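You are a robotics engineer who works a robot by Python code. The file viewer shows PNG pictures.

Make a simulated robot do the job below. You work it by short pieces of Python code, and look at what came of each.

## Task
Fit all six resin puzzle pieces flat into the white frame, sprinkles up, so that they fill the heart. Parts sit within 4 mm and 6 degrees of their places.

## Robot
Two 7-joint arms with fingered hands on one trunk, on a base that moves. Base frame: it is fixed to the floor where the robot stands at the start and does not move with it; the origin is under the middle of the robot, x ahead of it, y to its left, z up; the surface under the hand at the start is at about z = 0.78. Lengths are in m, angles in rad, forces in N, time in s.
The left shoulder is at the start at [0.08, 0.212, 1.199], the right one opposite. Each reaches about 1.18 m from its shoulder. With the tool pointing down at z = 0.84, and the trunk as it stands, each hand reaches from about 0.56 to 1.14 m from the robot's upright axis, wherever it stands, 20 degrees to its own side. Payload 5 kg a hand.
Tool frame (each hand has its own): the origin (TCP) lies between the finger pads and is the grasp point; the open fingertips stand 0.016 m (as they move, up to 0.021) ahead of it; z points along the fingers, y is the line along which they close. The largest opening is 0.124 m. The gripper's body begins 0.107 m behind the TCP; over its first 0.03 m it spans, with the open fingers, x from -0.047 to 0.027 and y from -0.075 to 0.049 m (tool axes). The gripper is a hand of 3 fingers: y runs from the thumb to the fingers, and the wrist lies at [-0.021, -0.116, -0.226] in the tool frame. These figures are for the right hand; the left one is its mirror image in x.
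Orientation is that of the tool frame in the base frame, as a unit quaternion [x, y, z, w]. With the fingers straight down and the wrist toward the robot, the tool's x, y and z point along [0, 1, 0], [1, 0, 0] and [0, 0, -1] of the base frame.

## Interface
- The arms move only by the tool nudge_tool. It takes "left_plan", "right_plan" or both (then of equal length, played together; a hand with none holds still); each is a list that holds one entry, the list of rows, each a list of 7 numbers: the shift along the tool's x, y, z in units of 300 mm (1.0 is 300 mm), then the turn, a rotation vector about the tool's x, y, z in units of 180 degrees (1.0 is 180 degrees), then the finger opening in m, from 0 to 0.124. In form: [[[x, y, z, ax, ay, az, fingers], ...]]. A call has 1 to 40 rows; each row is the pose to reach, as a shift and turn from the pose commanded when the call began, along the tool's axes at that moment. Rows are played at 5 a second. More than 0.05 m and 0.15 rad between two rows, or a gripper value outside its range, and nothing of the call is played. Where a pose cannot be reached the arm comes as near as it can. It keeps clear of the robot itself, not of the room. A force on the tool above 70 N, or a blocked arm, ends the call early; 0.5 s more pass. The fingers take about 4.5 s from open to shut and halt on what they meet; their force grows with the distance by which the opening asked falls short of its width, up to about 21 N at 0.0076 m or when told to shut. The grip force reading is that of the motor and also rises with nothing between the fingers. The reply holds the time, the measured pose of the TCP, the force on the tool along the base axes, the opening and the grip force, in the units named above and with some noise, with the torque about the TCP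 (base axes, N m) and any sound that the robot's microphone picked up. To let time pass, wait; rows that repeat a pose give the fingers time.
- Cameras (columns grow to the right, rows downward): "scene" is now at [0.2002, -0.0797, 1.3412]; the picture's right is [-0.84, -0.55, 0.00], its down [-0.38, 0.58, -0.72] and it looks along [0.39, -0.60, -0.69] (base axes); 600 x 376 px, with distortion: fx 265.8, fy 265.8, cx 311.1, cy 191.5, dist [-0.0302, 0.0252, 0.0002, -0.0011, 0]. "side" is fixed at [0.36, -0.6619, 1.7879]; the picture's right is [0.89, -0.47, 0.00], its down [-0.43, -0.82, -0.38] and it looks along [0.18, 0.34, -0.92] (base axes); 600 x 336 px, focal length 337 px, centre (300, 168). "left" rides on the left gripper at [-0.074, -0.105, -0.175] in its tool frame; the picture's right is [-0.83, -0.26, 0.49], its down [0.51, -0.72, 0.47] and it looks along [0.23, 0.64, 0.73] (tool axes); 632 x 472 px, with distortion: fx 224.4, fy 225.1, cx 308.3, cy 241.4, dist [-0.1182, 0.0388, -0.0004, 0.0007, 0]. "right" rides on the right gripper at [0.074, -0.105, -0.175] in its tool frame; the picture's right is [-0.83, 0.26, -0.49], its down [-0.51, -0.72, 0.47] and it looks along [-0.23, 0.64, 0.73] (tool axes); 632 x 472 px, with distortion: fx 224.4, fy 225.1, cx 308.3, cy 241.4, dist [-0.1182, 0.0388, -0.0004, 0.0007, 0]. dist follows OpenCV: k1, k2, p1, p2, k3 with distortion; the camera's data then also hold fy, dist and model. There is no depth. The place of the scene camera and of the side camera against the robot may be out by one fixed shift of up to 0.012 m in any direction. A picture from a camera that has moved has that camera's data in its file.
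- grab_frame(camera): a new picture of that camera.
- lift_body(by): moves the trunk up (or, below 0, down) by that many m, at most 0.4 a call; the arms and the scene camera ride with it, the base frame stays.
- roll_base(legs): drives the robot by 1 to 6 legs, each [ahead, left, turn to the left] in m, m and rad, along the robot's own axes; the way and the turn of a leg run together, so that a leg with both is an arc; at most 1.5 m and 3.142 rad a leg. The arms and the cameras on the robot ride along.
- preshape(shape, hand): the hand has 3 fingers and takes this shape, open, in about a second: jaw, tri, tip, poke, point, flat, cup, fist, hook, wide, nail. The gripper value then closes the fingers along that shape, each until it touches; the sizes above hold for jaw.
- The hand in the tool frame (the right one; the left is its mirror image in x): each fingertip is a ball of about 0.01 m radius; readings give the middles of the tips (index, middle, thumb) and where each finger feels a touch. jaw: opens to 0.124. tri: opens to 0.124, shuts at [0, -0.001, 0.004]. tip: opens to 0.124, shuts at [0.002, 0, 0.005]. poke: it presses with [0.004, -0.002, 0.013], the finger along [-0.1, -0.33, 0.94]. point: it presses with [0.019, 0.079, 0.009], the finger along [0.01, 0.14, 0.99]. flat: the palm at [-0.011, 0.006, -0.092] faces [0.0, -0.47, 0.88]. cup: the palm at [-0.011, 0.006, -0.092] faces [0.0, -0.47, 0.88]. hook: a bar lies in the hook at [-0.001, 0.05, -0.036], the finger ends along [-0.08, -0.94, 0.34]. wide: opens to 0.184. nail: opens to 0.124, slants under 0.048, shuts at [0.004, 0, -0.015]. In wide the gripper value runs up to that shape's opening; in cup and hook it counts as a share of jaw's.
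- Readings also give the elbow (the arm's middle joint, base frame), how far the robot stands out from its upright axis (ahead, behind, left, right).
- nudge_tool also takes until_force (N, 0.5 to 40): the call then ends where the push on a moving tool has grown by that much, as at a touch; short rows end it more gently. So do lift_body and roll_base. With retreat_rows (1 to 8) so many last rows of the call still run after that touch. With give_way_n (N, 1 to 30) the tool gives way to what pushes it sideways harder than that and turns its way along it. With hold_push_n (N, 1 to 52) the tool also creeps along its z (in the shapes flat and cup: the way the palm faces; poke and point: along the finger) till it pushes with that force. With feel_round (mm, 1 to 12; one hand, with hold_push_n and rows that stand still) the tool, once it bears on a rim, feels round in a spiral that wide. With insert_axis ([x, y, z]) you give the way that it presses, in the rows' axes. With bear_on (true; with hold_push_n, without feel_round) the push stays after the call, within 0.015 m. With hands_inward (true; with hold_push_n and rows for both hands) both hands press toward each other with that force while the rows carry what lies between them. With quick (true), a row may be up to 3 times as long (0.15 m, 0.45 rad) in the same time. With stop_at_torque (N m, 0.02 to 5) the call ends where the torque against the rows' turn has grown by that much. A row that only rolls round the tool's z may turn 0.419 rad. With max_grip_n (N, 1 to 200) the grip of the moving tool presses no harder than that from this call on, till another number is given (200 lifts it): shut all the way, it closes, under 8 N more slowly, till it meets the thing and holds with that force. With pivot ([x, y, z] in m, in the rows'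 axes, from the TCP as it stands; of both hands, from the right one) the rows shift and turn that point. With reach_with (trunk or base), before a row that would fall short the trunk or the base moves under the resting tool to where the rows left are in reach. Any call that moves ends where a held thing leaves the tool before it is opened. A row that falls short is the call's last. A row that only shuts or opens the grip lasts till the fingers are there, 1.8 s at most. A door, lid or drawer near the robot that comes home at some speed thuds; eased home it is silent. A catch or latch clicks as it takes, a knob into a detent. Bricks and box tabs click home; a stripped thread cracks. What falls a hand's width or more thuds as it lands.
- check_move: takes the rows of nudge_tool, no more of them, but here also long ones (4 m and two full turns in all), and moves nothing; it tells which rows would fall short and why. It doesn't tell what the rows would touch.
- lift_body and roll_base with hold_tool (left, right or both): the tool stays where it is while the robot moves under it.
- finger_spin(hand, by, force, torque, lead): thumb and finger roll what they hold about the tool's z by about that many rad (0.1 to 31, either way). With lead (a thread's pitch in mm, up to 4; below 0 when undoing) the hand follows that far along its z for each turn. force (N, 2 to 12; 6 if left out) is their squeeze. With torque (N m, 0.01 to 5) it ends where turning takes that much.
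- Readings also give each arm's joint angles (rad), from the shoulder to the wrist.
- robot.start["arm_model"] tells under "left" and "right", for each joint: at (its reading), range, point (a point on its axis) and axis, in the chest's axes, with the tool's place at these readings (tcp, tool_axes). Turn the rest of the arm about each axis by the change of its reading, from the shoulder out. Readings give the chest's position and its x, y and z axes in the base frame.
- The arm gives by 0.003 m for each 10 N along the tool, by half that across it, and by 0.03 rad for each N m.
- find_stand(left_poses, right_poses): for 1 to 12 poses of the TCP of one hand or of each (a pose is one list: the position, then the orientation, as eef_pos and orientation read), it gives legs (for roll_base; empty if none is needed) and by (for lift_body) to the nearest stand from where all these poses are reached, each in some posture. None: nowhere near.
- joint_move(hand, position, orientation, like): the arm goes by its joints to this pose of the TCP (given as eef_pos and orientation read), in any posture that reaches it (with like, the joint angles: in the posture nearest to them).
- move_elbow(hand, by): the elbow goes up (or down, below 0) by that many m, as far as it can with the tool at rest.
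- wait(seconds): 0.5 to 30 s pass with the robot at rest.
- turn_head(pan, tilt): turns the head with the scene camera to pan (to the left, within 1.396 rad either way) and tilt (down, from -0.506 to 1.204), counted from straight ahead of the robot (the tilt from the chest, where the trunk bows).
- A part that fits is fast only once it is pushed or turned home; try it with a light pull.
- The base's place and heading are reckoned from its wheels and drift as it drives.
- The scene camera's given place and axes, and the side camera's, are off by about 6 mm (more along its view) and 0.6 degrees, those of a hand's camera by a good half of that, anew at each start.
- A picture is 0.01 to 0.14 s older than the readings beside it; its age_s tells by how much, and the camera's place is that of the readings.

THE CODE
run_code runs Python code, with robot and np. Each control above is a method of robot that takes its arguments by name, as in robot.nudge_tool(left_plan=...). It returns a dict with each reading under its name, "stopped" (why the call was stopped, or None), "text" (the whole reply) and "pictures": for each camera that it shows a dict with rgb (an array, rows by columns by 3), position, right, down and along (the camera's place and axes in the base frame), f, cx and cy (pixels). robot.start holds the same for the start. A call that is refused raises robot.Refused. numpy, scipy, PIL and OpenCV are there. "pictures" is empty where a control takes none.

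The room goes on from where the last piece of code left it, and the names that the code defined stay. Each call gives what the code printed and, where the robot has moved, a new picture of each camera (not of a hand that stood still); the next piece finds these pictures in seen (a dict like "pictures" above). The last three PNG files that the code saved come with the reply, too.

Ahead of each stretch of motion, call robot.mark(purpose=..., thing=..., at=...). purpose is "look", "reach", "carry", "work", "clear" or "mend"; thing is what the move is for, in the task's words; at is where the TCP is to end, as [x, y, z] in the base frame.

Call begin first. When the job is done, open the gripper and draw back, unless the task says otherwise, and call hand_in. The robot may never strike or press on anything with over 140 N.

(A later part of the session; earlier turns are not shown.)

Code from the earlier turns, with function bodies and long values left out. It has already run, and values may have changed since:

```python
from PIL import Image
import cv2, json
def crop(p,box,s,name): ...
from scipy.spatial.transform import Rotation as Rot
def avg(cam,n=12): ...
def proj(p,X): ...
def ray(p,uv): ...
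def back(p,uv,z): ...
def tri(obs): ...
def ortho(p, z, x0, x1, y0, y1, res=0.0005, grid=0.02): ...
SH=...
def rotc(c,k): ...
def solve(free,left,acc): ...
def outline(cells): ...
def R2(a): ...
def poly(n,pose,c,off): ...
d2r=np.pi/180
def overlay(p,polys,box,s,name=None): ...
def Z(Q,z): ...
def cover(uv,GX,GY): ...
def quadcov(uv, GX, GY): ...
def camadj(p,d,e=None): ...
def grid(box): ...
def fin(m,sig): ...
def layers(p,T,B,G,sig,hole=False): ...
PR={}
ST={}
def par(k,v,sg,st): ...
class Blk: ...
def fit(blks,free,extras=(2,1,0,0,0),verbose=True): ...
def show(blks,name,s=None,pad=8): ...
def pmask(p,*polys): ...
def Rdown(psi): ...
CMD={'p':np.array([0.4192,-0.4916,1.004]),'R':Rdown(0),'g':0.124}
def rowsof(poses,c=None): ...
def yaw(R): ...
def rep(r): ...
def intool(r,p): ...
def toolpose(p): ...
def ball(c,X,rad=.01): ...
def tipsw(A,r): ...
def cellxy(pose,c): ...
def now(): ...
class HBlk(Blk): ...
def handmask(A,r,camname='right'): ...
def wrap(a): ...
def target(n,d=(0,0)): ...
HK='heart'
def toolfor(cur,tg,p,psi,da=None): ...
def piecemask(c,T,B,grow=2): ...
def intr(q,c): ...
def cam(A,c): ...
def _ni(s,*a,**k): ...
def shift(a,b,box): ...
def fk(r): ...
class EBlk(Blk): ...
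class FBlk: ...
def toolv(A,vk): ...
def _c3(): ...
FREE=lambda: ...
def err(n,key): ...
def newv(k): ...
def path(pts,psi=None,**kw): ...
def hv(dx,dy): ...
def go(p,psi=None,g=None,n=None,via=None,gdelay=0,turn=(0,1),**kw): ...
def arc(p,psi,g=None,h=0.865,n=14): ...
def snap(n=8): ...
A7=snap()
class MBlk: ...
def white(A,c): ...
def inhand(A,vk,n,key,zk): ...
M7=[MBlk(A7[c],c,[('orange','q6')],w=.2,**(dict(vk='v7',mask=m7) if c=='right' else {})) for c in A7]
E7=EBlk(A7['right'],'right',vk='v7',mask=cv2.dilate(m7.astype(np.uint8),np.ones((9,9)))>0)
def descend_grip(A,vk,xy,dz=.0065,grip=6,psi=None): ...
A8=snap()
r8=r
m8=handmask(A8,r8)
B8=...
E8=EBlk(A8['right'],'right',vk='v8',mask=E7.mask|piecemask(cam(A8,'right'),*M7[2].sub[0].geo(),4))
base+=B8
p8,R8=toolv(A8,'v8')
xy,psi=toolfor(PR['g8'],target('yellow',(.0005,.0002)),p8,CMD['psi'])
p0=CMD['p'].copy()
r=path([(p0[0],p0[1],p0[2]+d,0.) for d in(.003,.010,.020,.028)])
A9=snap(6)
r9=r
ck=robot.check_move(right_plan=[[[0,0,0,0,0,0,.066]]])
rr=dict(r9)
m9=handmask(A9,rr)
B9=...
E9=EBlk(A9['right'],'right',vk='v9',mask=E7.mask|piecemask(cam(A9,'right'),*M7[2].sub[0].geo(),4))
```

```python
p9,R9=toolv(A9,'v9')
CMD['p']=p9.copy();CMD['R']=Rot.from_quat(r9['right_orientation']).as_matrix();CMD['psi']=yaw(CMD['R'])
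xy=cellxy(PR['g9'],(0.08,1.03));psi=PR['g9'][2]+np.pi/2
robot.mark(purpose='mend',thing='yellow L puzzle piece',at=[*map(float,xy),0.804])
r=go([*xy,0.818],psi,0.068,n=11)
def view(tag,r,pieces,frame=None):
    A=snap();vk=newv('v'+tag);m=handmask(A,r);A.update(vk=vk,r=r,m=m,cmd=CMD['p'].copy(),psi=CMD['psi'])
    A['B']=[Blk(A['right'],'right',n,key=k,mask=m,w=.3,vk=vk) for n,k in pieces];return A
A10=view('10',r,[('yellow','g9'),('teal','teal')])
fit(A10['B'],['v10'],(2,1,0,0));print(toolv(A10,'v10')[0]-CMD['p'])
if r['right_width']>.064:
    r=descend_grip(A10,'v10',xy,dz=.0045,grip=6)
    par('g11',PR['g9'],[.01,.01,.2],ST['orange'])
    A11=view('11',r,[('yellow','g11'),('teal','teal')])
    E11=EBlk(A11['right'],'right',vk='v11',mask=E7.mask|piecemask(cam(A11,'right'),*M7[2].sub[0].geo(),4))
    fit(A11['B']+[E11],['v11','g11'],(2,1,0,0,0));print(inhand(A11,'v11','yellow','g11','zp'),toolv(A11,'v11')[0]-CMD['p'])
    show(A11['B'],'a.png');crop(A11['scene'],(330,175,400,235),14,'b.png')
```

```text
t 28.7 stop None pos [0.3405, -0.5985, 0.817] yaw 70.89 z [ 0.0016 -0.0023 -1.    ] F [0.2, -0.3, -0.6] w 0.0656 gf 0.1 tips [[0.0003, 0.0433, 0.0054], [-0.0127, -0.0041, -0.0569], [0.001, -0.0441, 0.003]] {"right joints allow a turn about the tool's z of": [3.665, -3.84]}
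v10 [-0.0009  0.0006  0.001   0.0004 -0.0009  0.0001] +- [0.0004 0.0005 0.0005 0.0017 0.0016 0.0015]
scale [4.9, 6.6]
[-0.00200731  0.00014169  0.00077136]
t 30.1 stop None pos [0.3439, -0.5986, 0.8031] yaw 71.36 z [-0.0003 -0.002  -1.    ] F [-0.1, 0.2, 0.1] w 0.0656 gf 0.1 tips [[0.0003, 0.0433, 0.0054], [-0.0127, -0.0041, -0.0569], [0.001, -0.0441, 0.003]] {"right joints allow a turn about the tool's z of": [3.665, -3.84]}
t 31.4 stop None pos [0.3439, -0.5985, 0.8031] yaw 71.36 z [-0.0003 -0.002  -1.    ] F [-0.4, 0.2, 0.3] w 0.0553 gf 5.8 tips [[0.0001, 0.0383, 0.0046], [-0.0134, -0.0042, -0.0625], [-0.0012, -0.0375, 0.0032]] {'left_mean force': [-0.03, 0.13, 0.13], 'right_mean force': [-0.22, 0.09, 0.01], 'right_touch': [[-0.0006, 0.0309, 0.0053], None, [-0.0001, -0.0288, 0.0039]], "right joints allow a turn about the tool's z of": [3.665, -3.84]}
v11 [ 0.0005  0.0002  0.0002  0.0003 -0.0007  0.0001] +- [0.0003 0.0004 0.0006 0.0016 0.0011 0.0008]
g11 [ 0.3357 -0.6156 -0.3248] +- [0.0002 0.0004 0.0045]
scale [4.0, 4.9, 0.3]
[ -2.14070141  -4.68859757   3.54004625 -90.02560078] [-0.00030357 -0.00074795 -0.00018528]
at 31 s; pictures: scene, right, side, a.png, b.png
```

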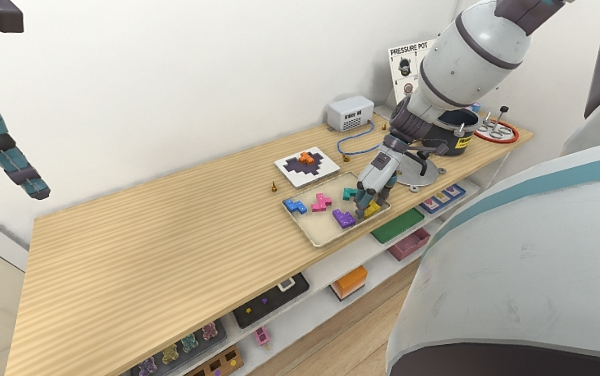

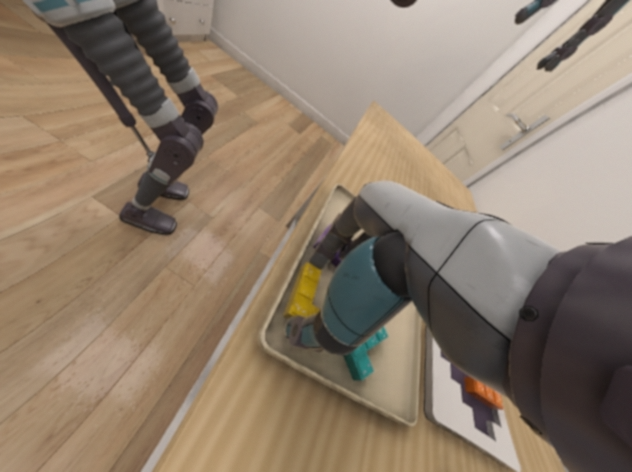

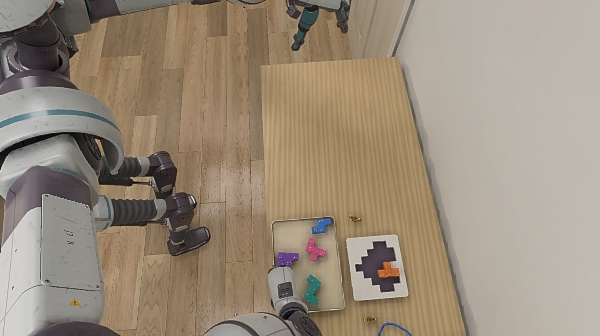

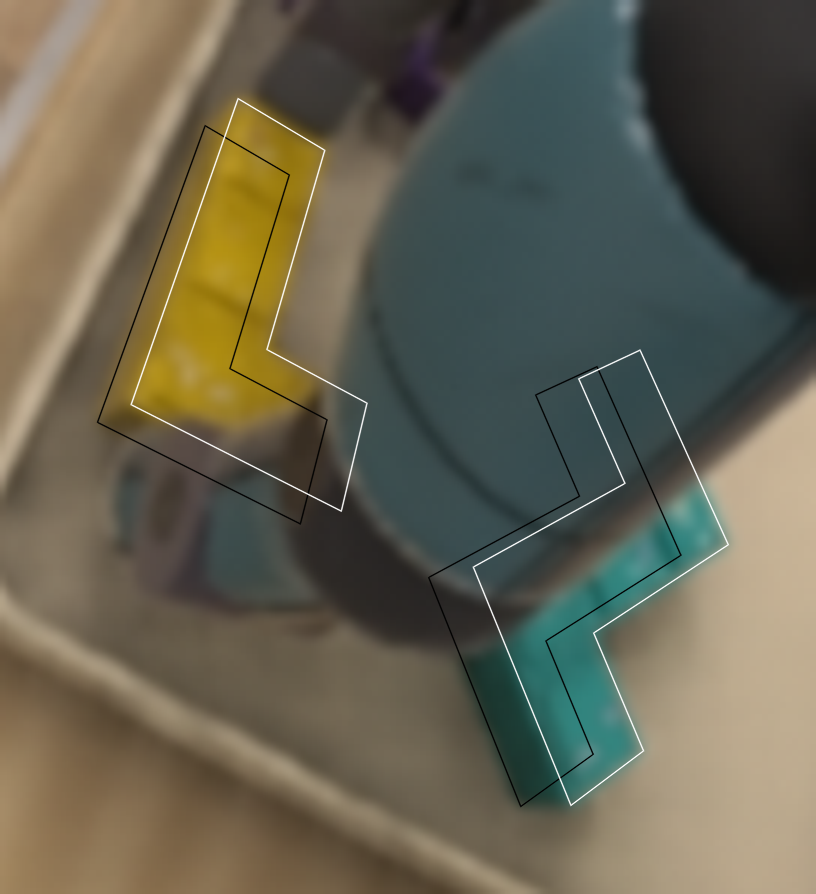

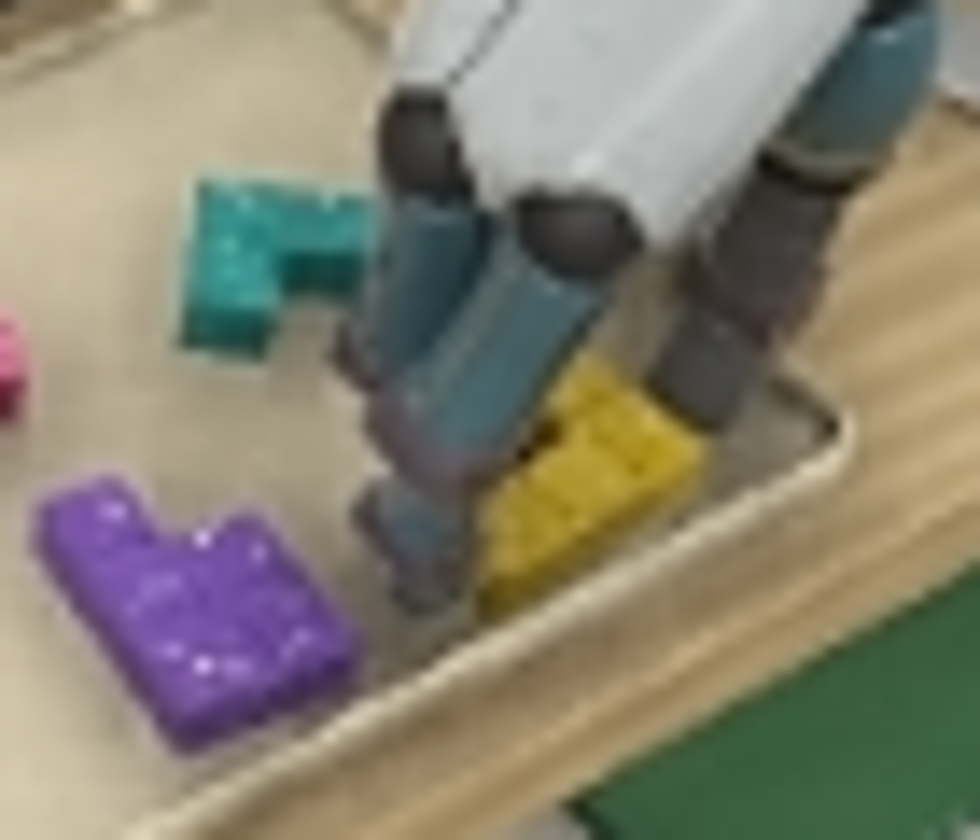

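```python
PLACED=[('orange','q6')];TRAY={n:n for n in('purple','pink','teal','blue')}
def carry(n,G,gk,d,thing,da=None,nrows=14):
    p,R=toolv(G,G['vk']);xy,psi=toolfor(PR[gk],target(n,np.array(d)*1e-3),p,CMD['psi'],da)
    z=PR['zq'][0]+.0045+(p[2]-PR['zp'][0]+PR['th'][0])
    robot.mark(purpose='carry',thing=thing,at=[*map(float,xy),0.807])
    return arc([*xy,z],psi,n=nrows)
def visible(A,n,k):
    c=cam(A,'right');X=Z(poly(n,PR[k],.02,0),PR['zp'][0]);d=X-c['position'];u=proj(c,X)
    if ((d@c['along'])/np.linalg.norm(d,axis=1)).min()<.45:return False
    ok=(u[:,0]>2)&(u[:,0]<629)&(u[:,1]>2)&(u[:,1]<469);u=np.round(u[ok]).astype(int)
    return (~A['m'][u[:,1],u[:,0]]).sum()>=.7*len(X)
def heldview(tag,r,n,G,gk,loose=False):
    A=view(tag,r,[]);vk=A['vk'];hk='h'+tag;A['hk']=hk
    A['B']=[Blk(A['right'],'right',m,key=k,mask=A['m'],w=.2,vk=vk) for m,k in TRAY.items() if m!=n and visible(A,m,k)]
    ih=inhand(G,G['vk'],n,gk,'zp');p,R=toolv(A,vk);c=p+R@ih[:3]*1e-3;a=yaw(R)+ih[3]*d2r
    par(hk,[*(c[:2]-R2(a)@np.mean(SH[n],0)*.02),a,c[2],0,0],[.01,.01,.2,.01]+[.1 if loose else .012]*2,[1e-4,1e-4,2e-3,1e-4,3e-3,3e-3])
    A['M']=MBlk(A['right'],'right',[(n,hk)]+PLACED,vk=vk,mask=A['m'],only=[n])
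    A['F']=FBlk([vk,hk],lambda:(inhand(A,vk,n,hk,None)[2]-ih[2])/(1.5 if loose else .15))
    for ex in((2,1),(1,0,0,0)):
        mm=A['m'].copy()
        for b in A['M'].sub:mm|=piecemask(A['M'].camera(),*b.geo(),3)
        A['E']=EBlk(A['right'],'right',key=HK,vk=vk,mask=mm)
        fit(A['B']+[A['E'],A['M'],A['F']],[vk,hk],ex,False)
    print('v',np.round(PR[vk],4),'tool-cmd',np.round((toolv(A,vk)[0]-CMD['p'])*1e3,2),'yaw-cmd %.2f'%(wrap(yaw(toolv(A,vk)[1])-CMD['psi'])/d2r),'edge rms %.2f n %d'%(np.std(A['E'].res()*A['E'].sig),len(A['E'].O)),'sc %.1f'%A['M'].sc)
    print('in hand: tray',np.round(ih,2),'now',np.round(inhand(A,vk,n,hk,None),2));err(n,hk)
    p,R=toolv(A,vk);c=p+R@ih[:3]*1e-3;a=yaw(R)+ih[3]*d2r;par(hk+'t',[*(c[:2]-R2(a)@np.mean(SH[n],0)*PR['cell'][0]),a],1,1);print('by tray grip:',end=' ');err(n,hk+'t')
    show([A['E']]+A['M'].sub,'a.png');crop(A['scene'],(270,130,345,192),13,'b.png');return A
r=carry('yellow',A11,'g11',(.5,.2),'yellow L puzzle piece')
A12=heldview('12',r,'yellow',A11,'g11')
```

```text
t 34.7 stop None pos [0.593, -0.6865, 0.8209] yaw 66.21 z [ 0.  0. -1.] F [0.0, 0.5, -0.8] w 0.0551 gf 5.0 tips [[0.0, 0.0367, 0.005], [-0.0128, -0.0031, -0.0704], [-0.0012, -0.0375, 0.0032]] {'right_touch': [[-0.0003, 0.0302, 0.0054], None, [-0.0003, -0.0292, 0.0037]], "right joints allow a turn about the tool's z of": [4.538, -6.283]}
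v [ 0.0002  0.0017  0.0002  0.001  -0.002  -0.0009] tool-cmd [ 1.2  -0.7   0.82] yaw-cmd -0.08 edge rms 0.12 n 100 sc 12.6
in hand: tray [ -2.14  -4.69   3.54 -90.03] now [ -2.32  -4.75   3.53 -90.81]
yellow off in heart axes mm [ 2.05 -0.02] deg -0.95 top over frame mm 23.3 tilt deg [-0.1  0.1]
by tray grip: yellow off in heart axes mm [1.87 0.04] deg -0.16
at 35 s; pictures: scene, right, side, a.png, b.png
```

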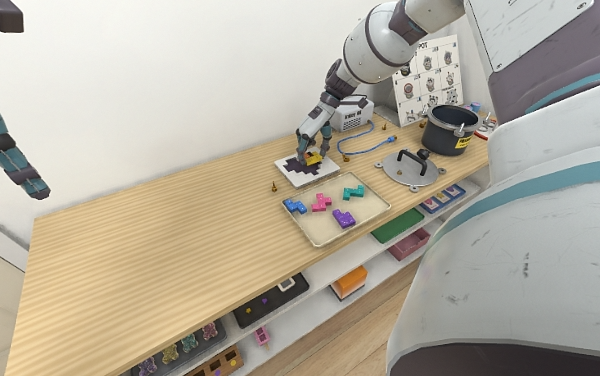

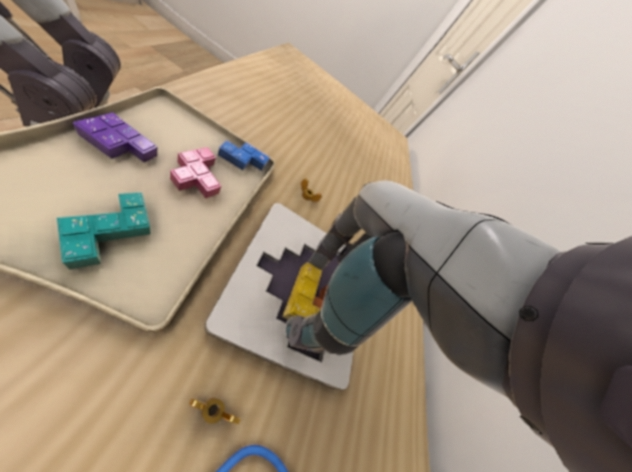

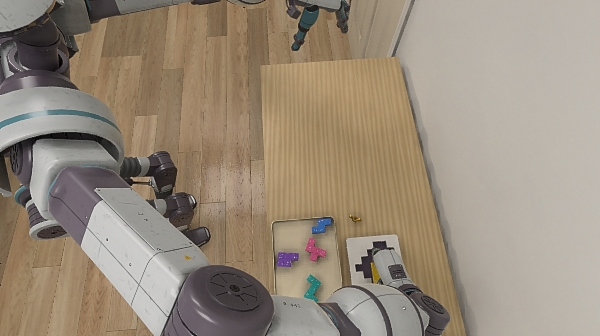

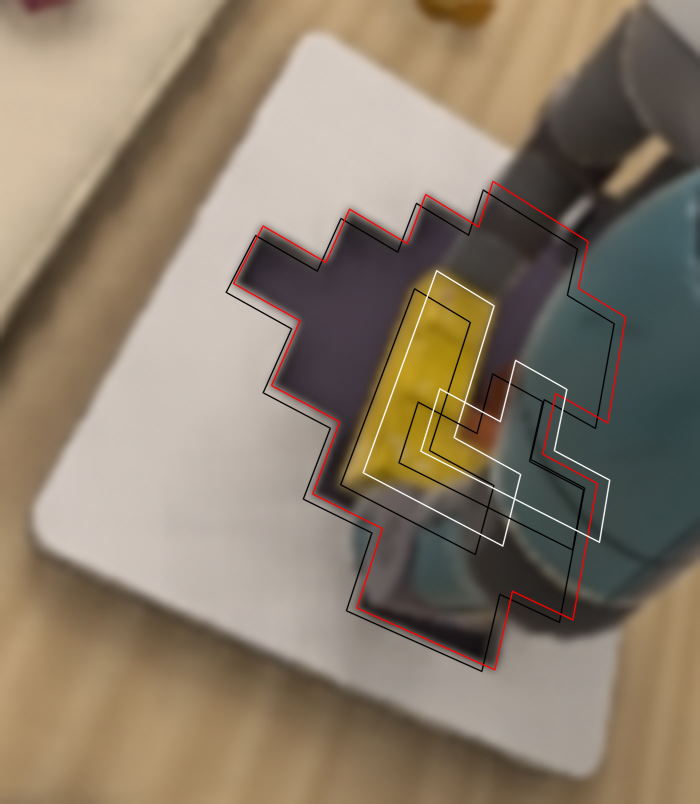

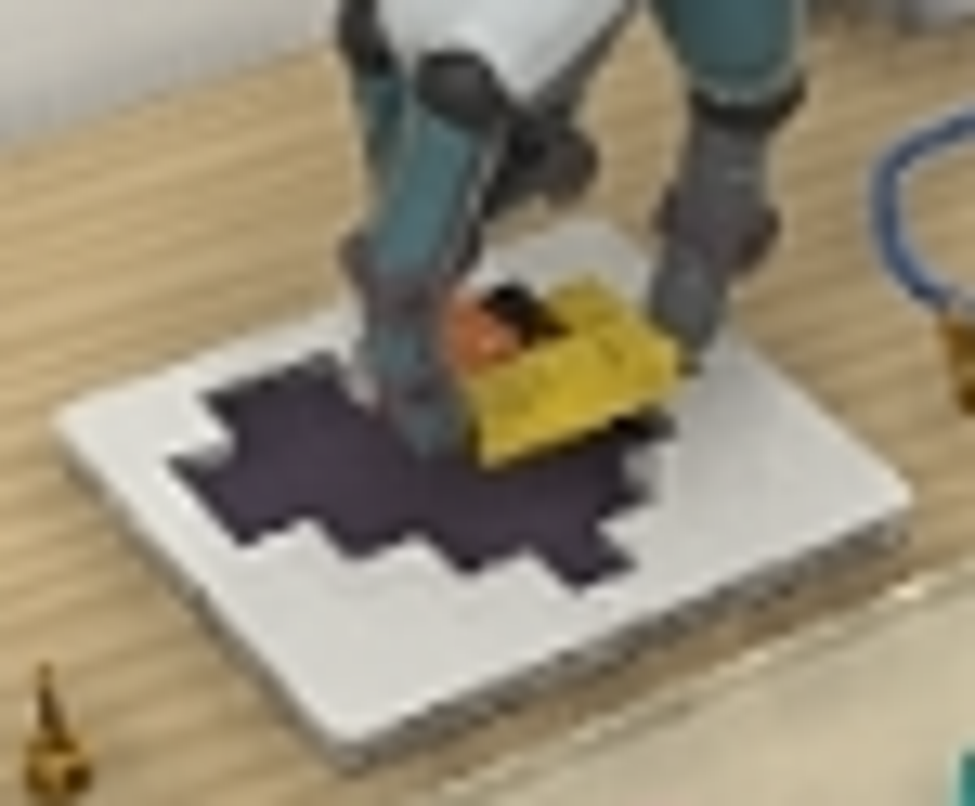

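```python
def correct(A,n,dx,dy,da):
    """xy and yaw to command so that the held piece shifts by dx,dy mm (heart axes) and turns da deg about its centre"""
    c=cellxy(PR[A['hk']],np.mean(SH[n],0));p=toolv(A,A['vk'])[0][:2]
    return CMD['p'][:2]+hv(dx,dy)+(R2(da*d2r)-np.eye(2))@(p-c),CMD['psi']+da*d2r
def lower(A,n,dx,dy,da,over,step=.0025,uf=1.5):
    xy,psi=correct(A,n,dx,dy,da);z0=CMD['p'][2];z1=z0-(PR[A['hk']][3]-PR['th'][0]-PR['zf'][0]-over*1e-3)
    k=max(2,int(np.ceil(abs(z0-z1)/step))+1);zs=z0+(z1-z0)*np.linspace(.4/k,1,k)
    return path([(*xy,z,0.) for z in zs],psi,until_force=uf)
r=lower(A12,'yellow',-1.6,.25,.5,1.0)
A13=heldview('13',r,'yellow',A11,'g11')
```

```text
t 36.3 stop None pos [0.5912, -0.6851, 0.8094] yaw 66.68 z [-0.0004 -0.002  -1.    ] F [0.0, -0.9, -1.4] w 0.0551 gf 5.9 tips [[0.0, 0.0367, 0.005], [-0.0128, -0.0031, -0.0704], [-0.0011, -0.038, 0.0031]] {'right_touch': [[0.0002, 0.03, 0.0044], None, [-0.0014, -0.0289, 0.0039]], "right joints allow a turn about the tool's z of": [4.538, -6.283]}
v [ 0.0014  0.0007 -0.0007  0.0006 -0.0021  0.0004] tool-cmd [ 0.78 -0.73 -0.72] yaw-cmd -0.07 edge rms 0.11 n 92 sc 12.6
in hand: tray [ -2.14  -4.69   3.54 -90.03] now [ -3.1   -4.2    3.53 -89.43]
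yellow off in heart axes mm [0.85 0.59] deg 0.95 top over frame mm 11.6 tilt deg [-0.   0.1]
by tray grip: yellow off in heart axes mm [-0.11  0.1 ] deg 0.35
at 36 s; pictures: scene, right, side, a.png, b.png
```

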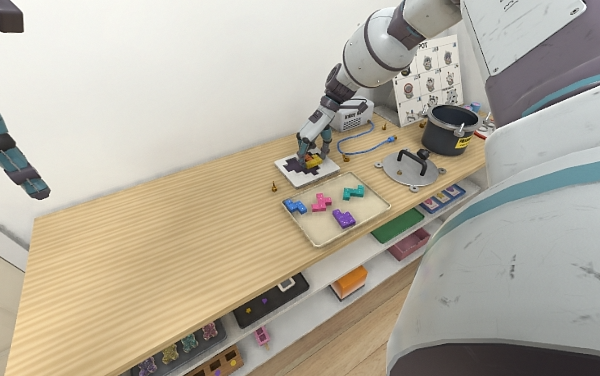

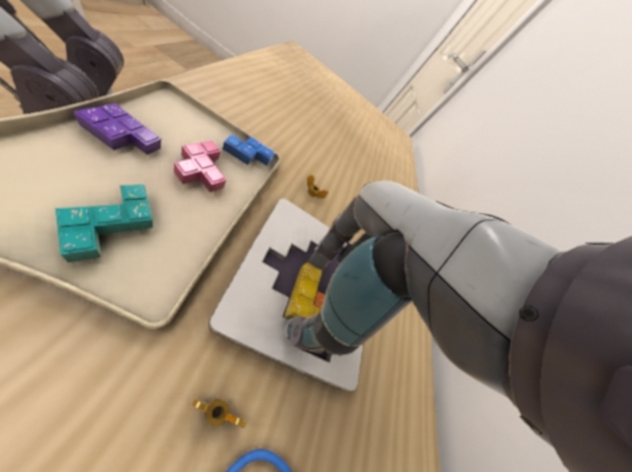

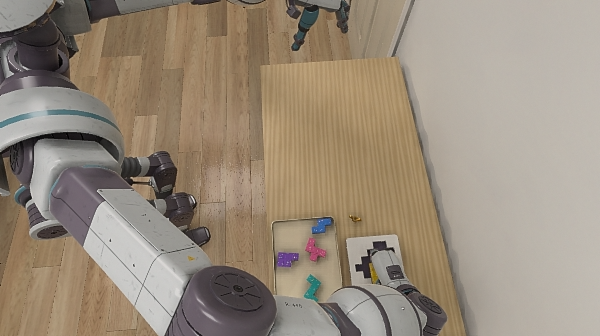

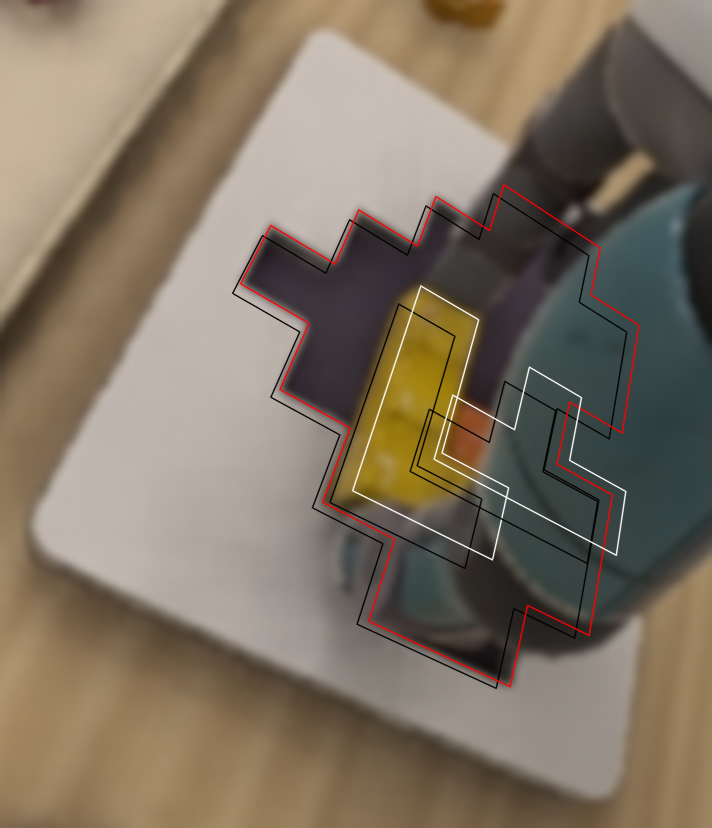

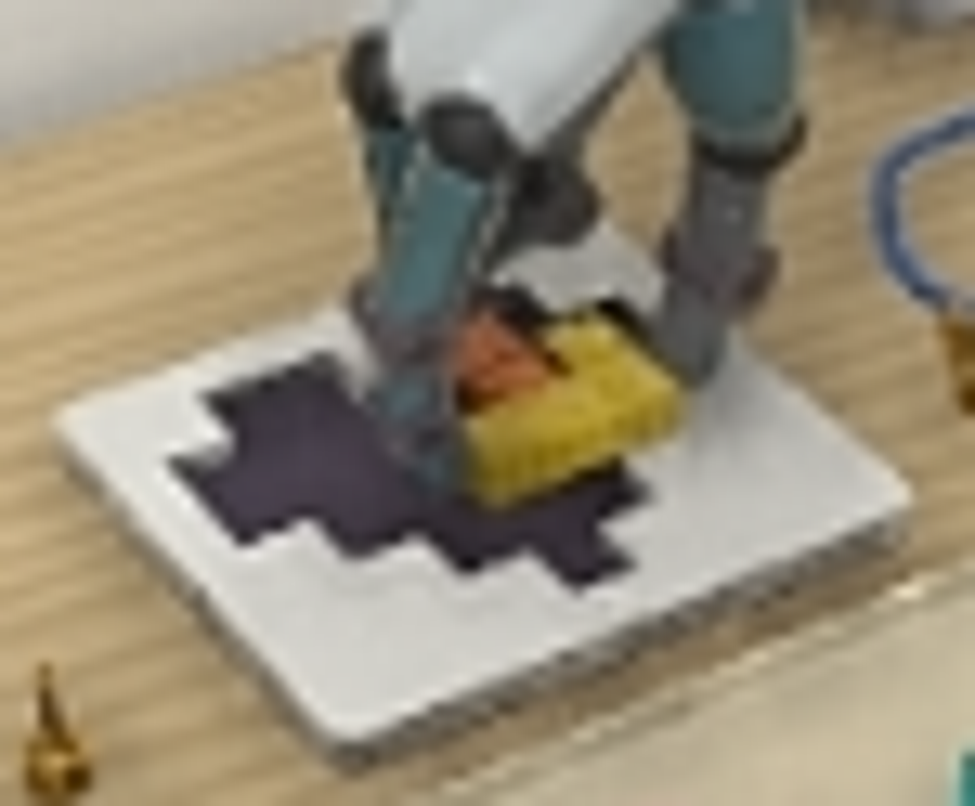

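```python
r=lower(A13,'yellow',0,0,0,-5.5,step=.001)
A14=heldview('14',r,'yellow',A11,'g11')
Image.fromarray(np.hstack([overlay(A['right'],[],(278,255,330,325),7) for A in(A11,A12,A13,A14)])).save('c.png')
```

```text
t 37.7 stop stopped in row 4 (right hand): the force on the tool changed by as much as was asked; the commanded pose now lies on the row's line, as far along as the tool got pos [0.5903, -0.6847, 0.8073] yaw 66.82 z [-0.002   0.0004 -1.    ] F [1.1, 0.4, 0.8] w 0.0541 gf 6.1 tips [[0.0, 0.0367, 0.005], [-0.0128, -0.0031, -0.0704], [-0.0007, -0.0376, 0.0045]] {'right_touch': [[-0.0003, 0.0305, 0.0051], None, [-0.0006, -0.0318, 0.0066]], "right joints allow a turn about the tool's z of": [4.538, -6.283], 'stopped in row 4 (right hand)': "the force on the tool changed by as much as was asked; the commanded pose now lies on the row's line, as far along as the tool got"}
v [ 0.0005  0.0014 -0.0006  0.0015 -0.0019 -0.0007] tool-cmd [ 0.97 -0.57 -0.25] yaw-cmd -0.07 edge rms 0.12 n 92 sc 12.1
in hand: tray [ -2.14  -4.69   3.54 -90.03] now [ -3.01  -4.17   3.54 -89.45]
yellow off in heart axes mm [0.87 0.83] deg 0.93 top over frame mm 10.7 tilt deg [-0.  0.]
by tray grip: yellow off in heart axes mm [0.   0.31] deg 0.35
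at 38 s; pictures: scene, side, a.png, b.png, c.png
```

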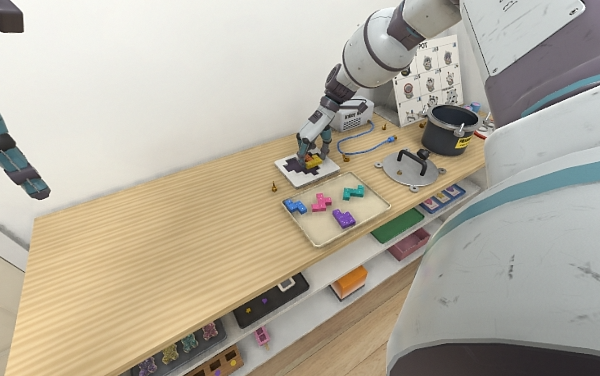

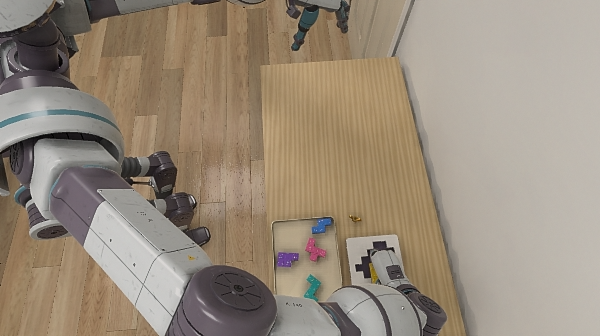

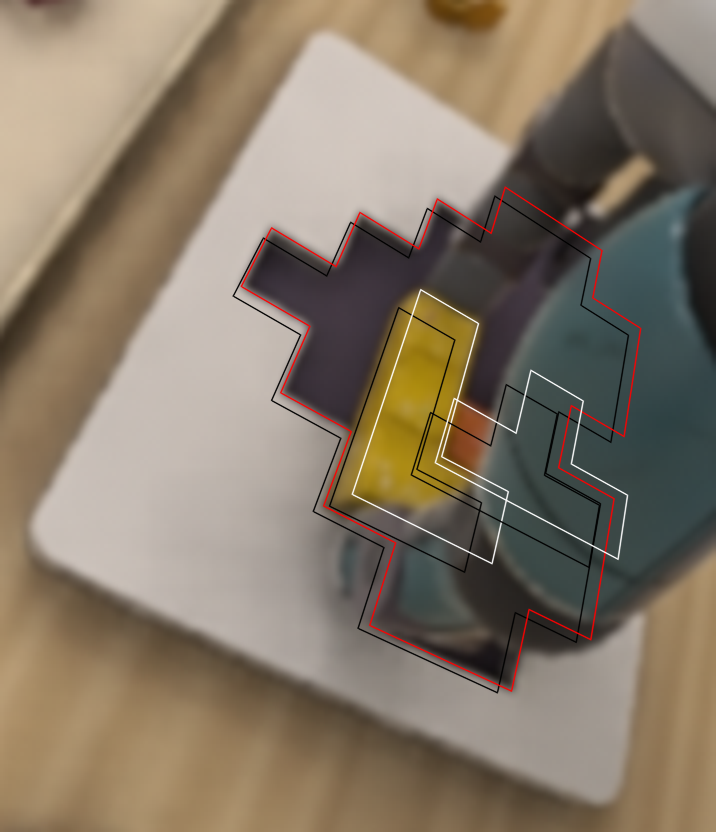

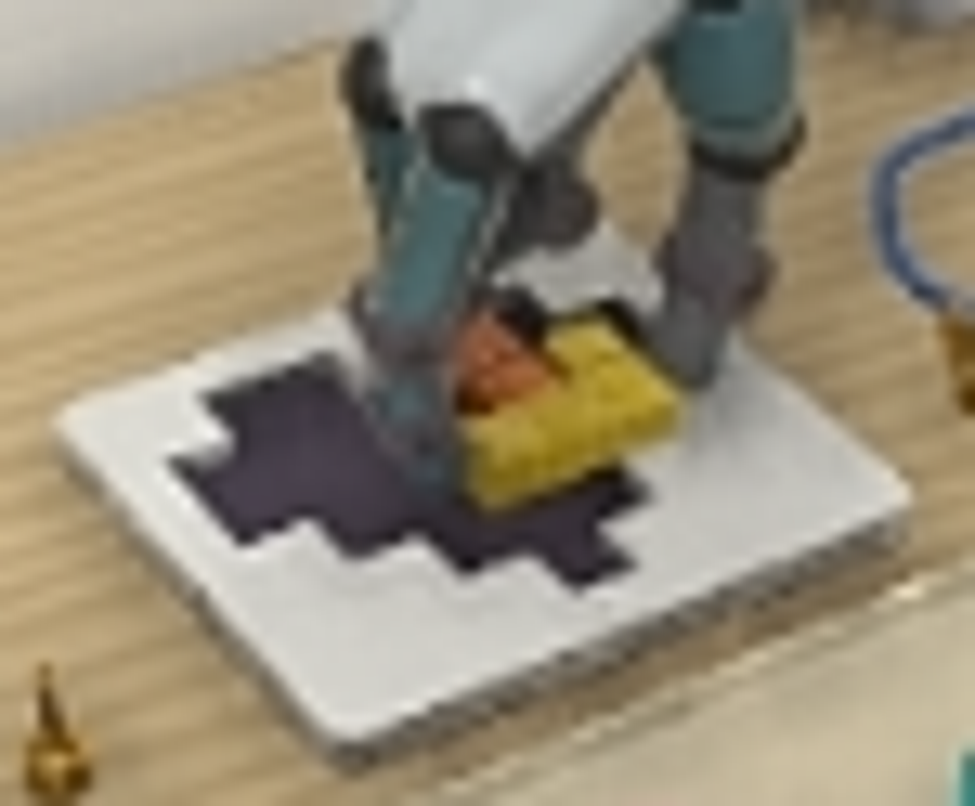

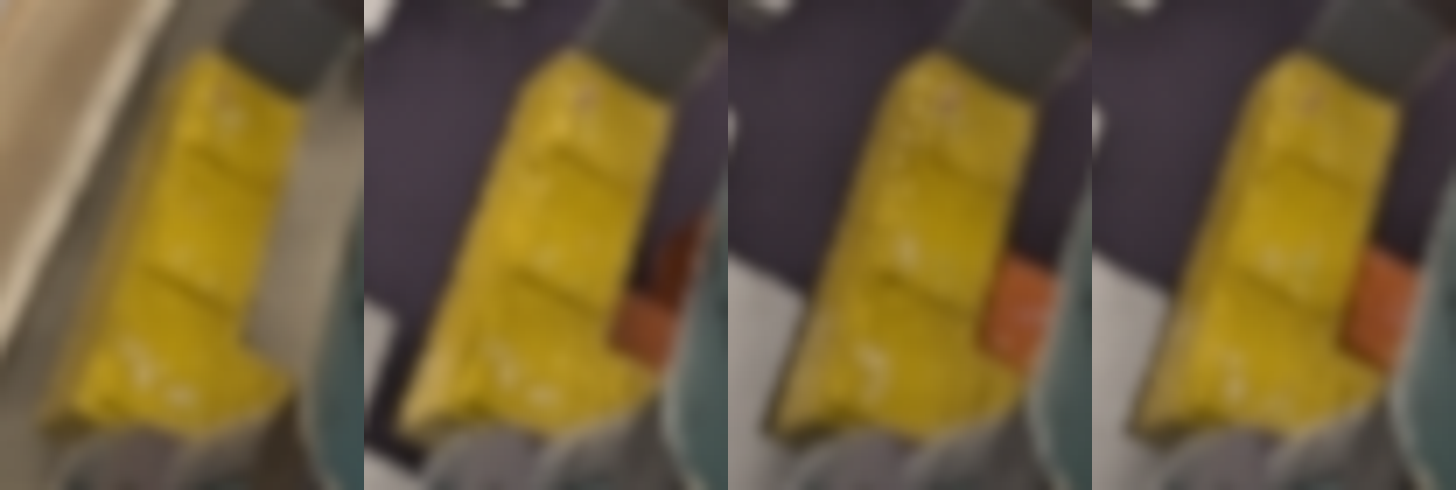

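```python
def release(g,thing):
    p=CMD['p'];robot.mark(purpose='clear',thing=thing,at=[float(p[0]),float(p[1]),0.83])
    return path([(p[0],p[1],p[2]+.0003,g)])
def placedview(tag,r,n):
    A=view(tag,r,[]);vk=A['vk'];k='q_'+n
    if n in TRAY:TRAY.pop(n)
    if k not in PR:par(k,target(n),[.003,.003,.1],ST['orange']);PLACED.append((n,k))
    A['B']=[Blk(A['right'],'right',m,key=kk,mask=A['m'],w=.2,vk=vk) for m,kk in TRAY.items() if visible(A,m,kk)]
    A['M']=MBlk(A['right'],'right',PLACED,vk=vk,mask=A['m'])
    for ex in((2,1),(1,0,0,0)):
        mm=A['m'].copy()
        for b in A['M'].sub:mm|=piecemask(A['M'].camera(),*b.geo(),3)
        A['E']=EBlk(A['right'],'right',key=HK,vk=vk,mask=mm)
        fit(A['B']+[A['E'],A['M']],[vk,k],ex,False)
    print('v',np.round(PR[vk],4),'tool-cmd',np.round((toolv(A,vk)[0]-CMD['p'])*1e3,2),'edge rms %.2f n %d'%(np.std(A['E'].res()*A['E'].sig),len(A['E'].O)),'sc %.1f'%A['M'].sc);err(n,k)
    show([A['E']]+A['M'].sub,'a.png');crop(A['scene'],(270,130,345,192),13,'b.png');crop(A['right'],(245,235,365,355),8,'c.png');return A
r=release(0.066,'yellow L puzzle piece')
A15=placedview('15',r,'yellow')
```

```text
t 39.2 stop None pos [0.5902, -0.6852, 0.8082] yaw 66.46 z [-0.0024 -0.0015 -1.    ] F [0.1, -0.1, -0.8] w 0.0655 gf 0.1 tips [[-0.0003, 0.0414, 0.0052], [-0.013, -0.0038, -0.0632], [0.0001, -0.0435, 0.004]] {"right joints allow a turn about the tool's z of": [4.538, -6.283]}
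v [ 0.0001  0.0007 -0.0004  0.0007 -0.0009 -0.0016] tool-cmd [ 0.16 -1.05 -0.7 ] edge rms 0.11 n 86 sc 10.5
yellow off in heart axes mm [ 0.11 -0.02] deg 0.30
at 39 s; pictures: scene, right, side, a.png, b.png, c.png
```

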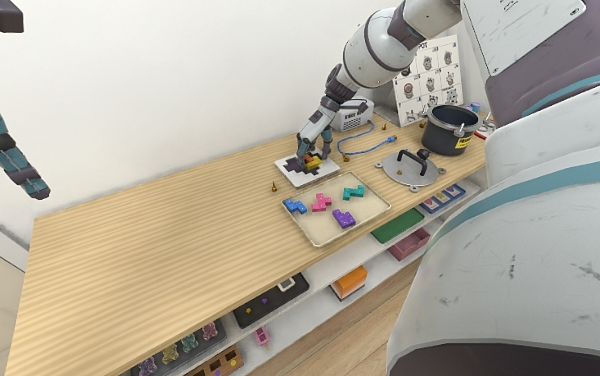

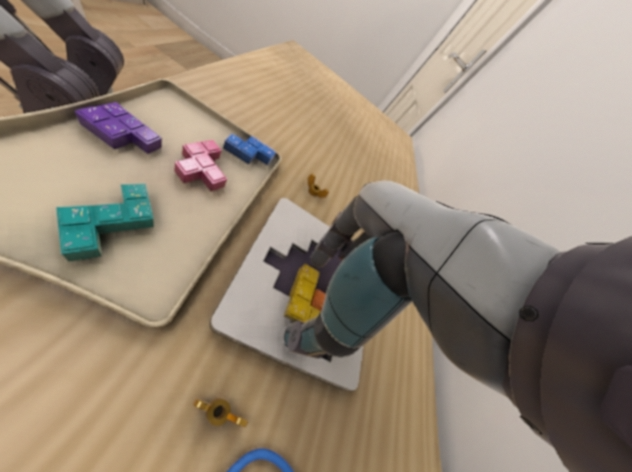

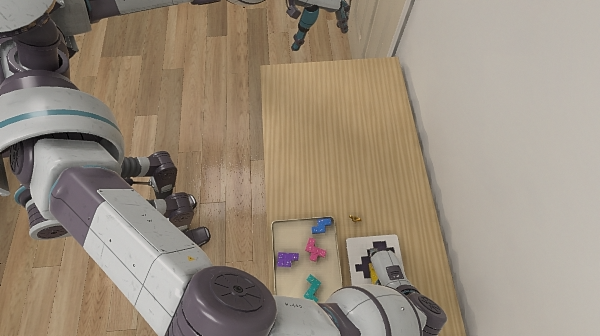

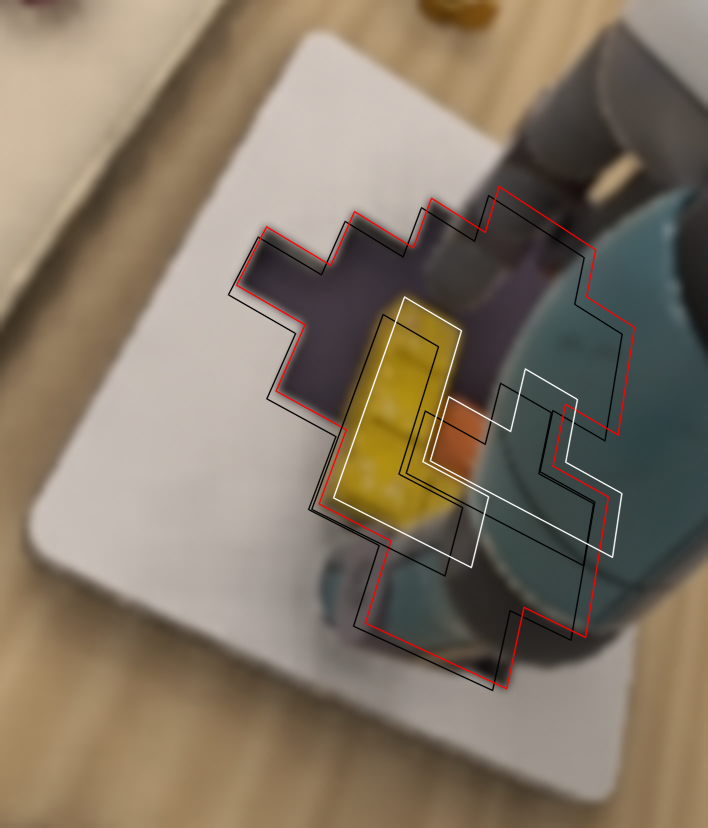

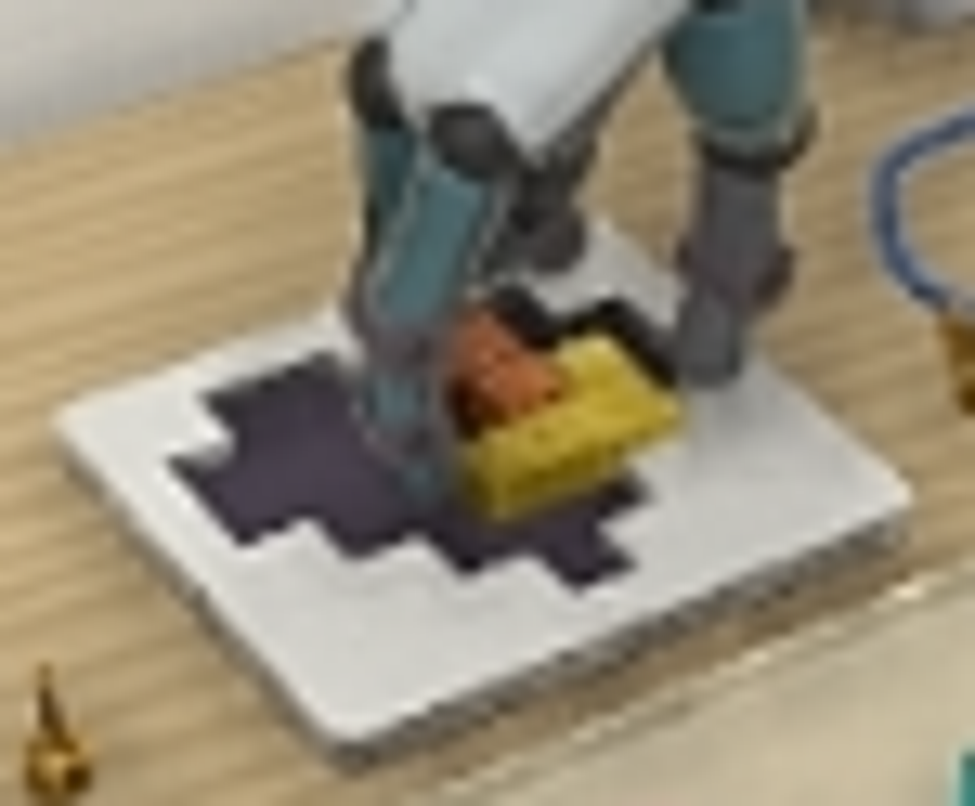

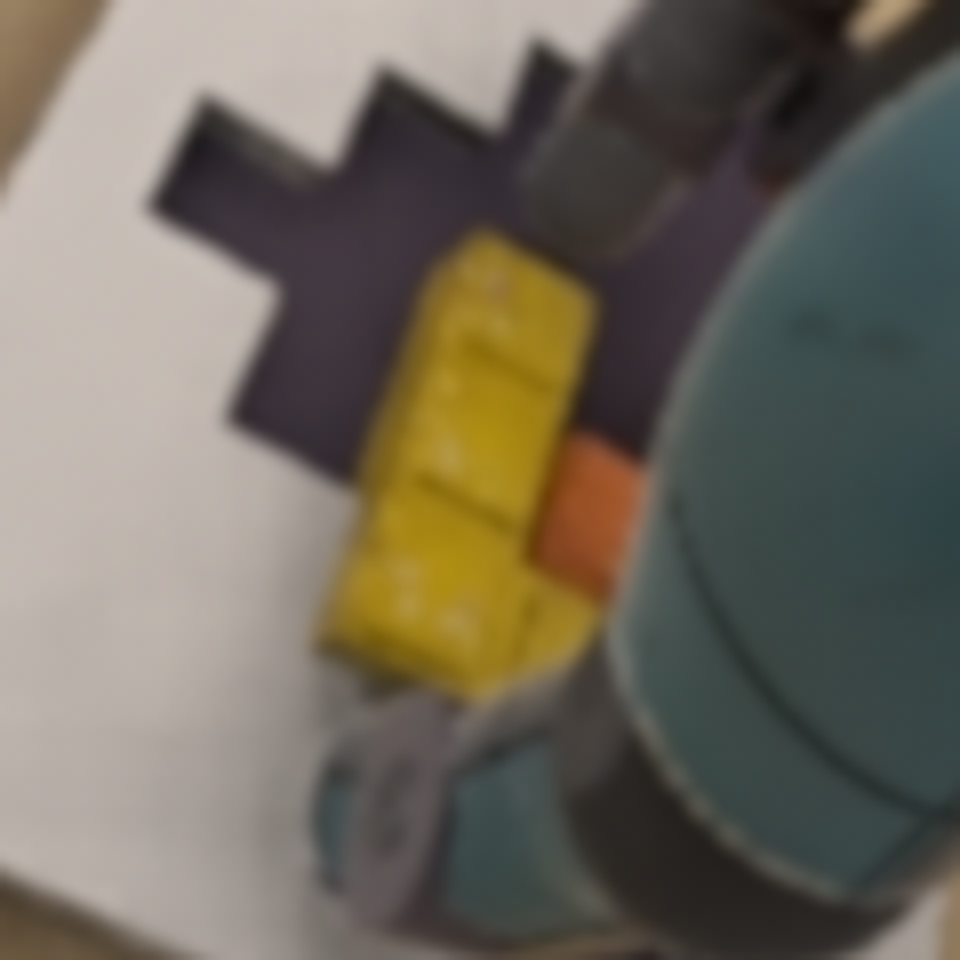

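```python
base+=A11['B']+[E11]+A12['B']+[A12['E']]+A15['B']+[A15['E']]
def eefblk(A):
    vk=A['vk'];e=np.array(A['r']['right_eef_pos']);Re=Rot.from_quat(A['r']['right_orientation'])
    def f():
        p,R=toolv(A,vk);return np.r_[(p-e)/.0008,(Rot.from_matrix(R)*Re.inv()).as_rotvec()/.002]
    return FBlk([vk],f)
def frameblk(A):
    mm=cv2.dilate(A['m'].astype(np.uint8),np.ones((5,5)))>0;mm|=pmask(A['right'],[(405,300),(440,358),(480,388),(515,405),(520,300)]);c=cam(A,'right')
    d=np.array([*cellxy(PR[HK],(2.5,0)),.794])-c['position']
    if d@c['along']/np.linalg.norm(d)<.55:return []
    for n,k in PLACED:mm|=piecemask(c,*Blk(A['right'],'right',n,key=k,zk='zq').geo(),4)
    return [EBlk(A['right'],'right',key=HK,vk=A['vk'],mask=mm)]
def trayview(tag,r,moved=None):
    A=view(tag,r,[]);vk=A['vk'];fr=[vk]
    if moved:par('g'+tag,PR[TRAY[moved]],[.01,.01,.2],ST['orange']);TRAY[moved]='g'+tag;fr.append('g'+tag)
    c=cam(A,'right')
    for m,k in TRAY.items():
        X=Z(np.array([cellxy(PR[k],q) for q in SH[m]]),PR['zp'][0]);d=X-c['position'];u=np.round(proj(c,X)).astype(int)
        ok=((d@c['along'])/np.linalg.norm(d,axis=1)>.45)&(u[:,0]>2)&(u[:,0]<629)&(u[:,1]>2)&(u[:,1]<469)
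        if ok.all() and (~A['m'][u[:,1],u[:,0]]).sum()>=2:A['B'].append(Blk(A['right'],'right',m,key=k,mask=A['m'],w=.3,vk=vk))
    A['all']=A['B']+frameblk(A)+[eefblk(A)]
    fit(A['all'],fr,(2,2,1,0,0,0),False)
    print([b.n for b in A['B']],[round(float(b.sc),1) for b in A['all']],'v',np.round(PR[vk],4),'tool-cmd',np.round((toolv(A,vk)[0]-CMD['p'])*1e3,2))
    if moved:print(np.round(PR['g'+tag],4),'in hand',np.round(inhand(A,vk,moved,'g'+tag,'zp'),2))
    show(A['B'],'a.png');return A
xy=cellxy(PR['purple'],(0.75,-0.48));psi=PR['purple'][2]+np.pi/2
robot.mark(purpose='reach',thing='purple P puzzle piece',at=[*map(float,xy),0.804])
r=arc([*xy,0.820],psi,0.050)
A16=trayview('16',r)
crop(A16['scene'],(270,130,345,192),13,'b.png');crop(A16['side'],(340,228,416,308),12,'c.png')
```

```text
t 42.5 stop None pos [0.3894, -0.5325, 0.8194] yaw 58.57 z [ 0.0025  0.0014 -1.    ] F [0.2, 0.5, -1.0] w 0.0497 gf 0.1 tips [[-0.0006, 0.0339, 0.0044], [-0.013, -0.0052, -0.0572], [0.0, -0.0359, 0.0039]] {"right joints allow a turn about the tool's z of": [3.142, -4.363]}
['purple', 'teal'] [4.9, 4.6, 0.4, 1.5] v [ 0.0013  0.0011 -0.0006  0.0006 -0.     -0.0024] tool-cmd [ 0.99 -0.64 -0.39]
at 42 s; pictures: scene, right, side, a.png, b.png, c.png
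```

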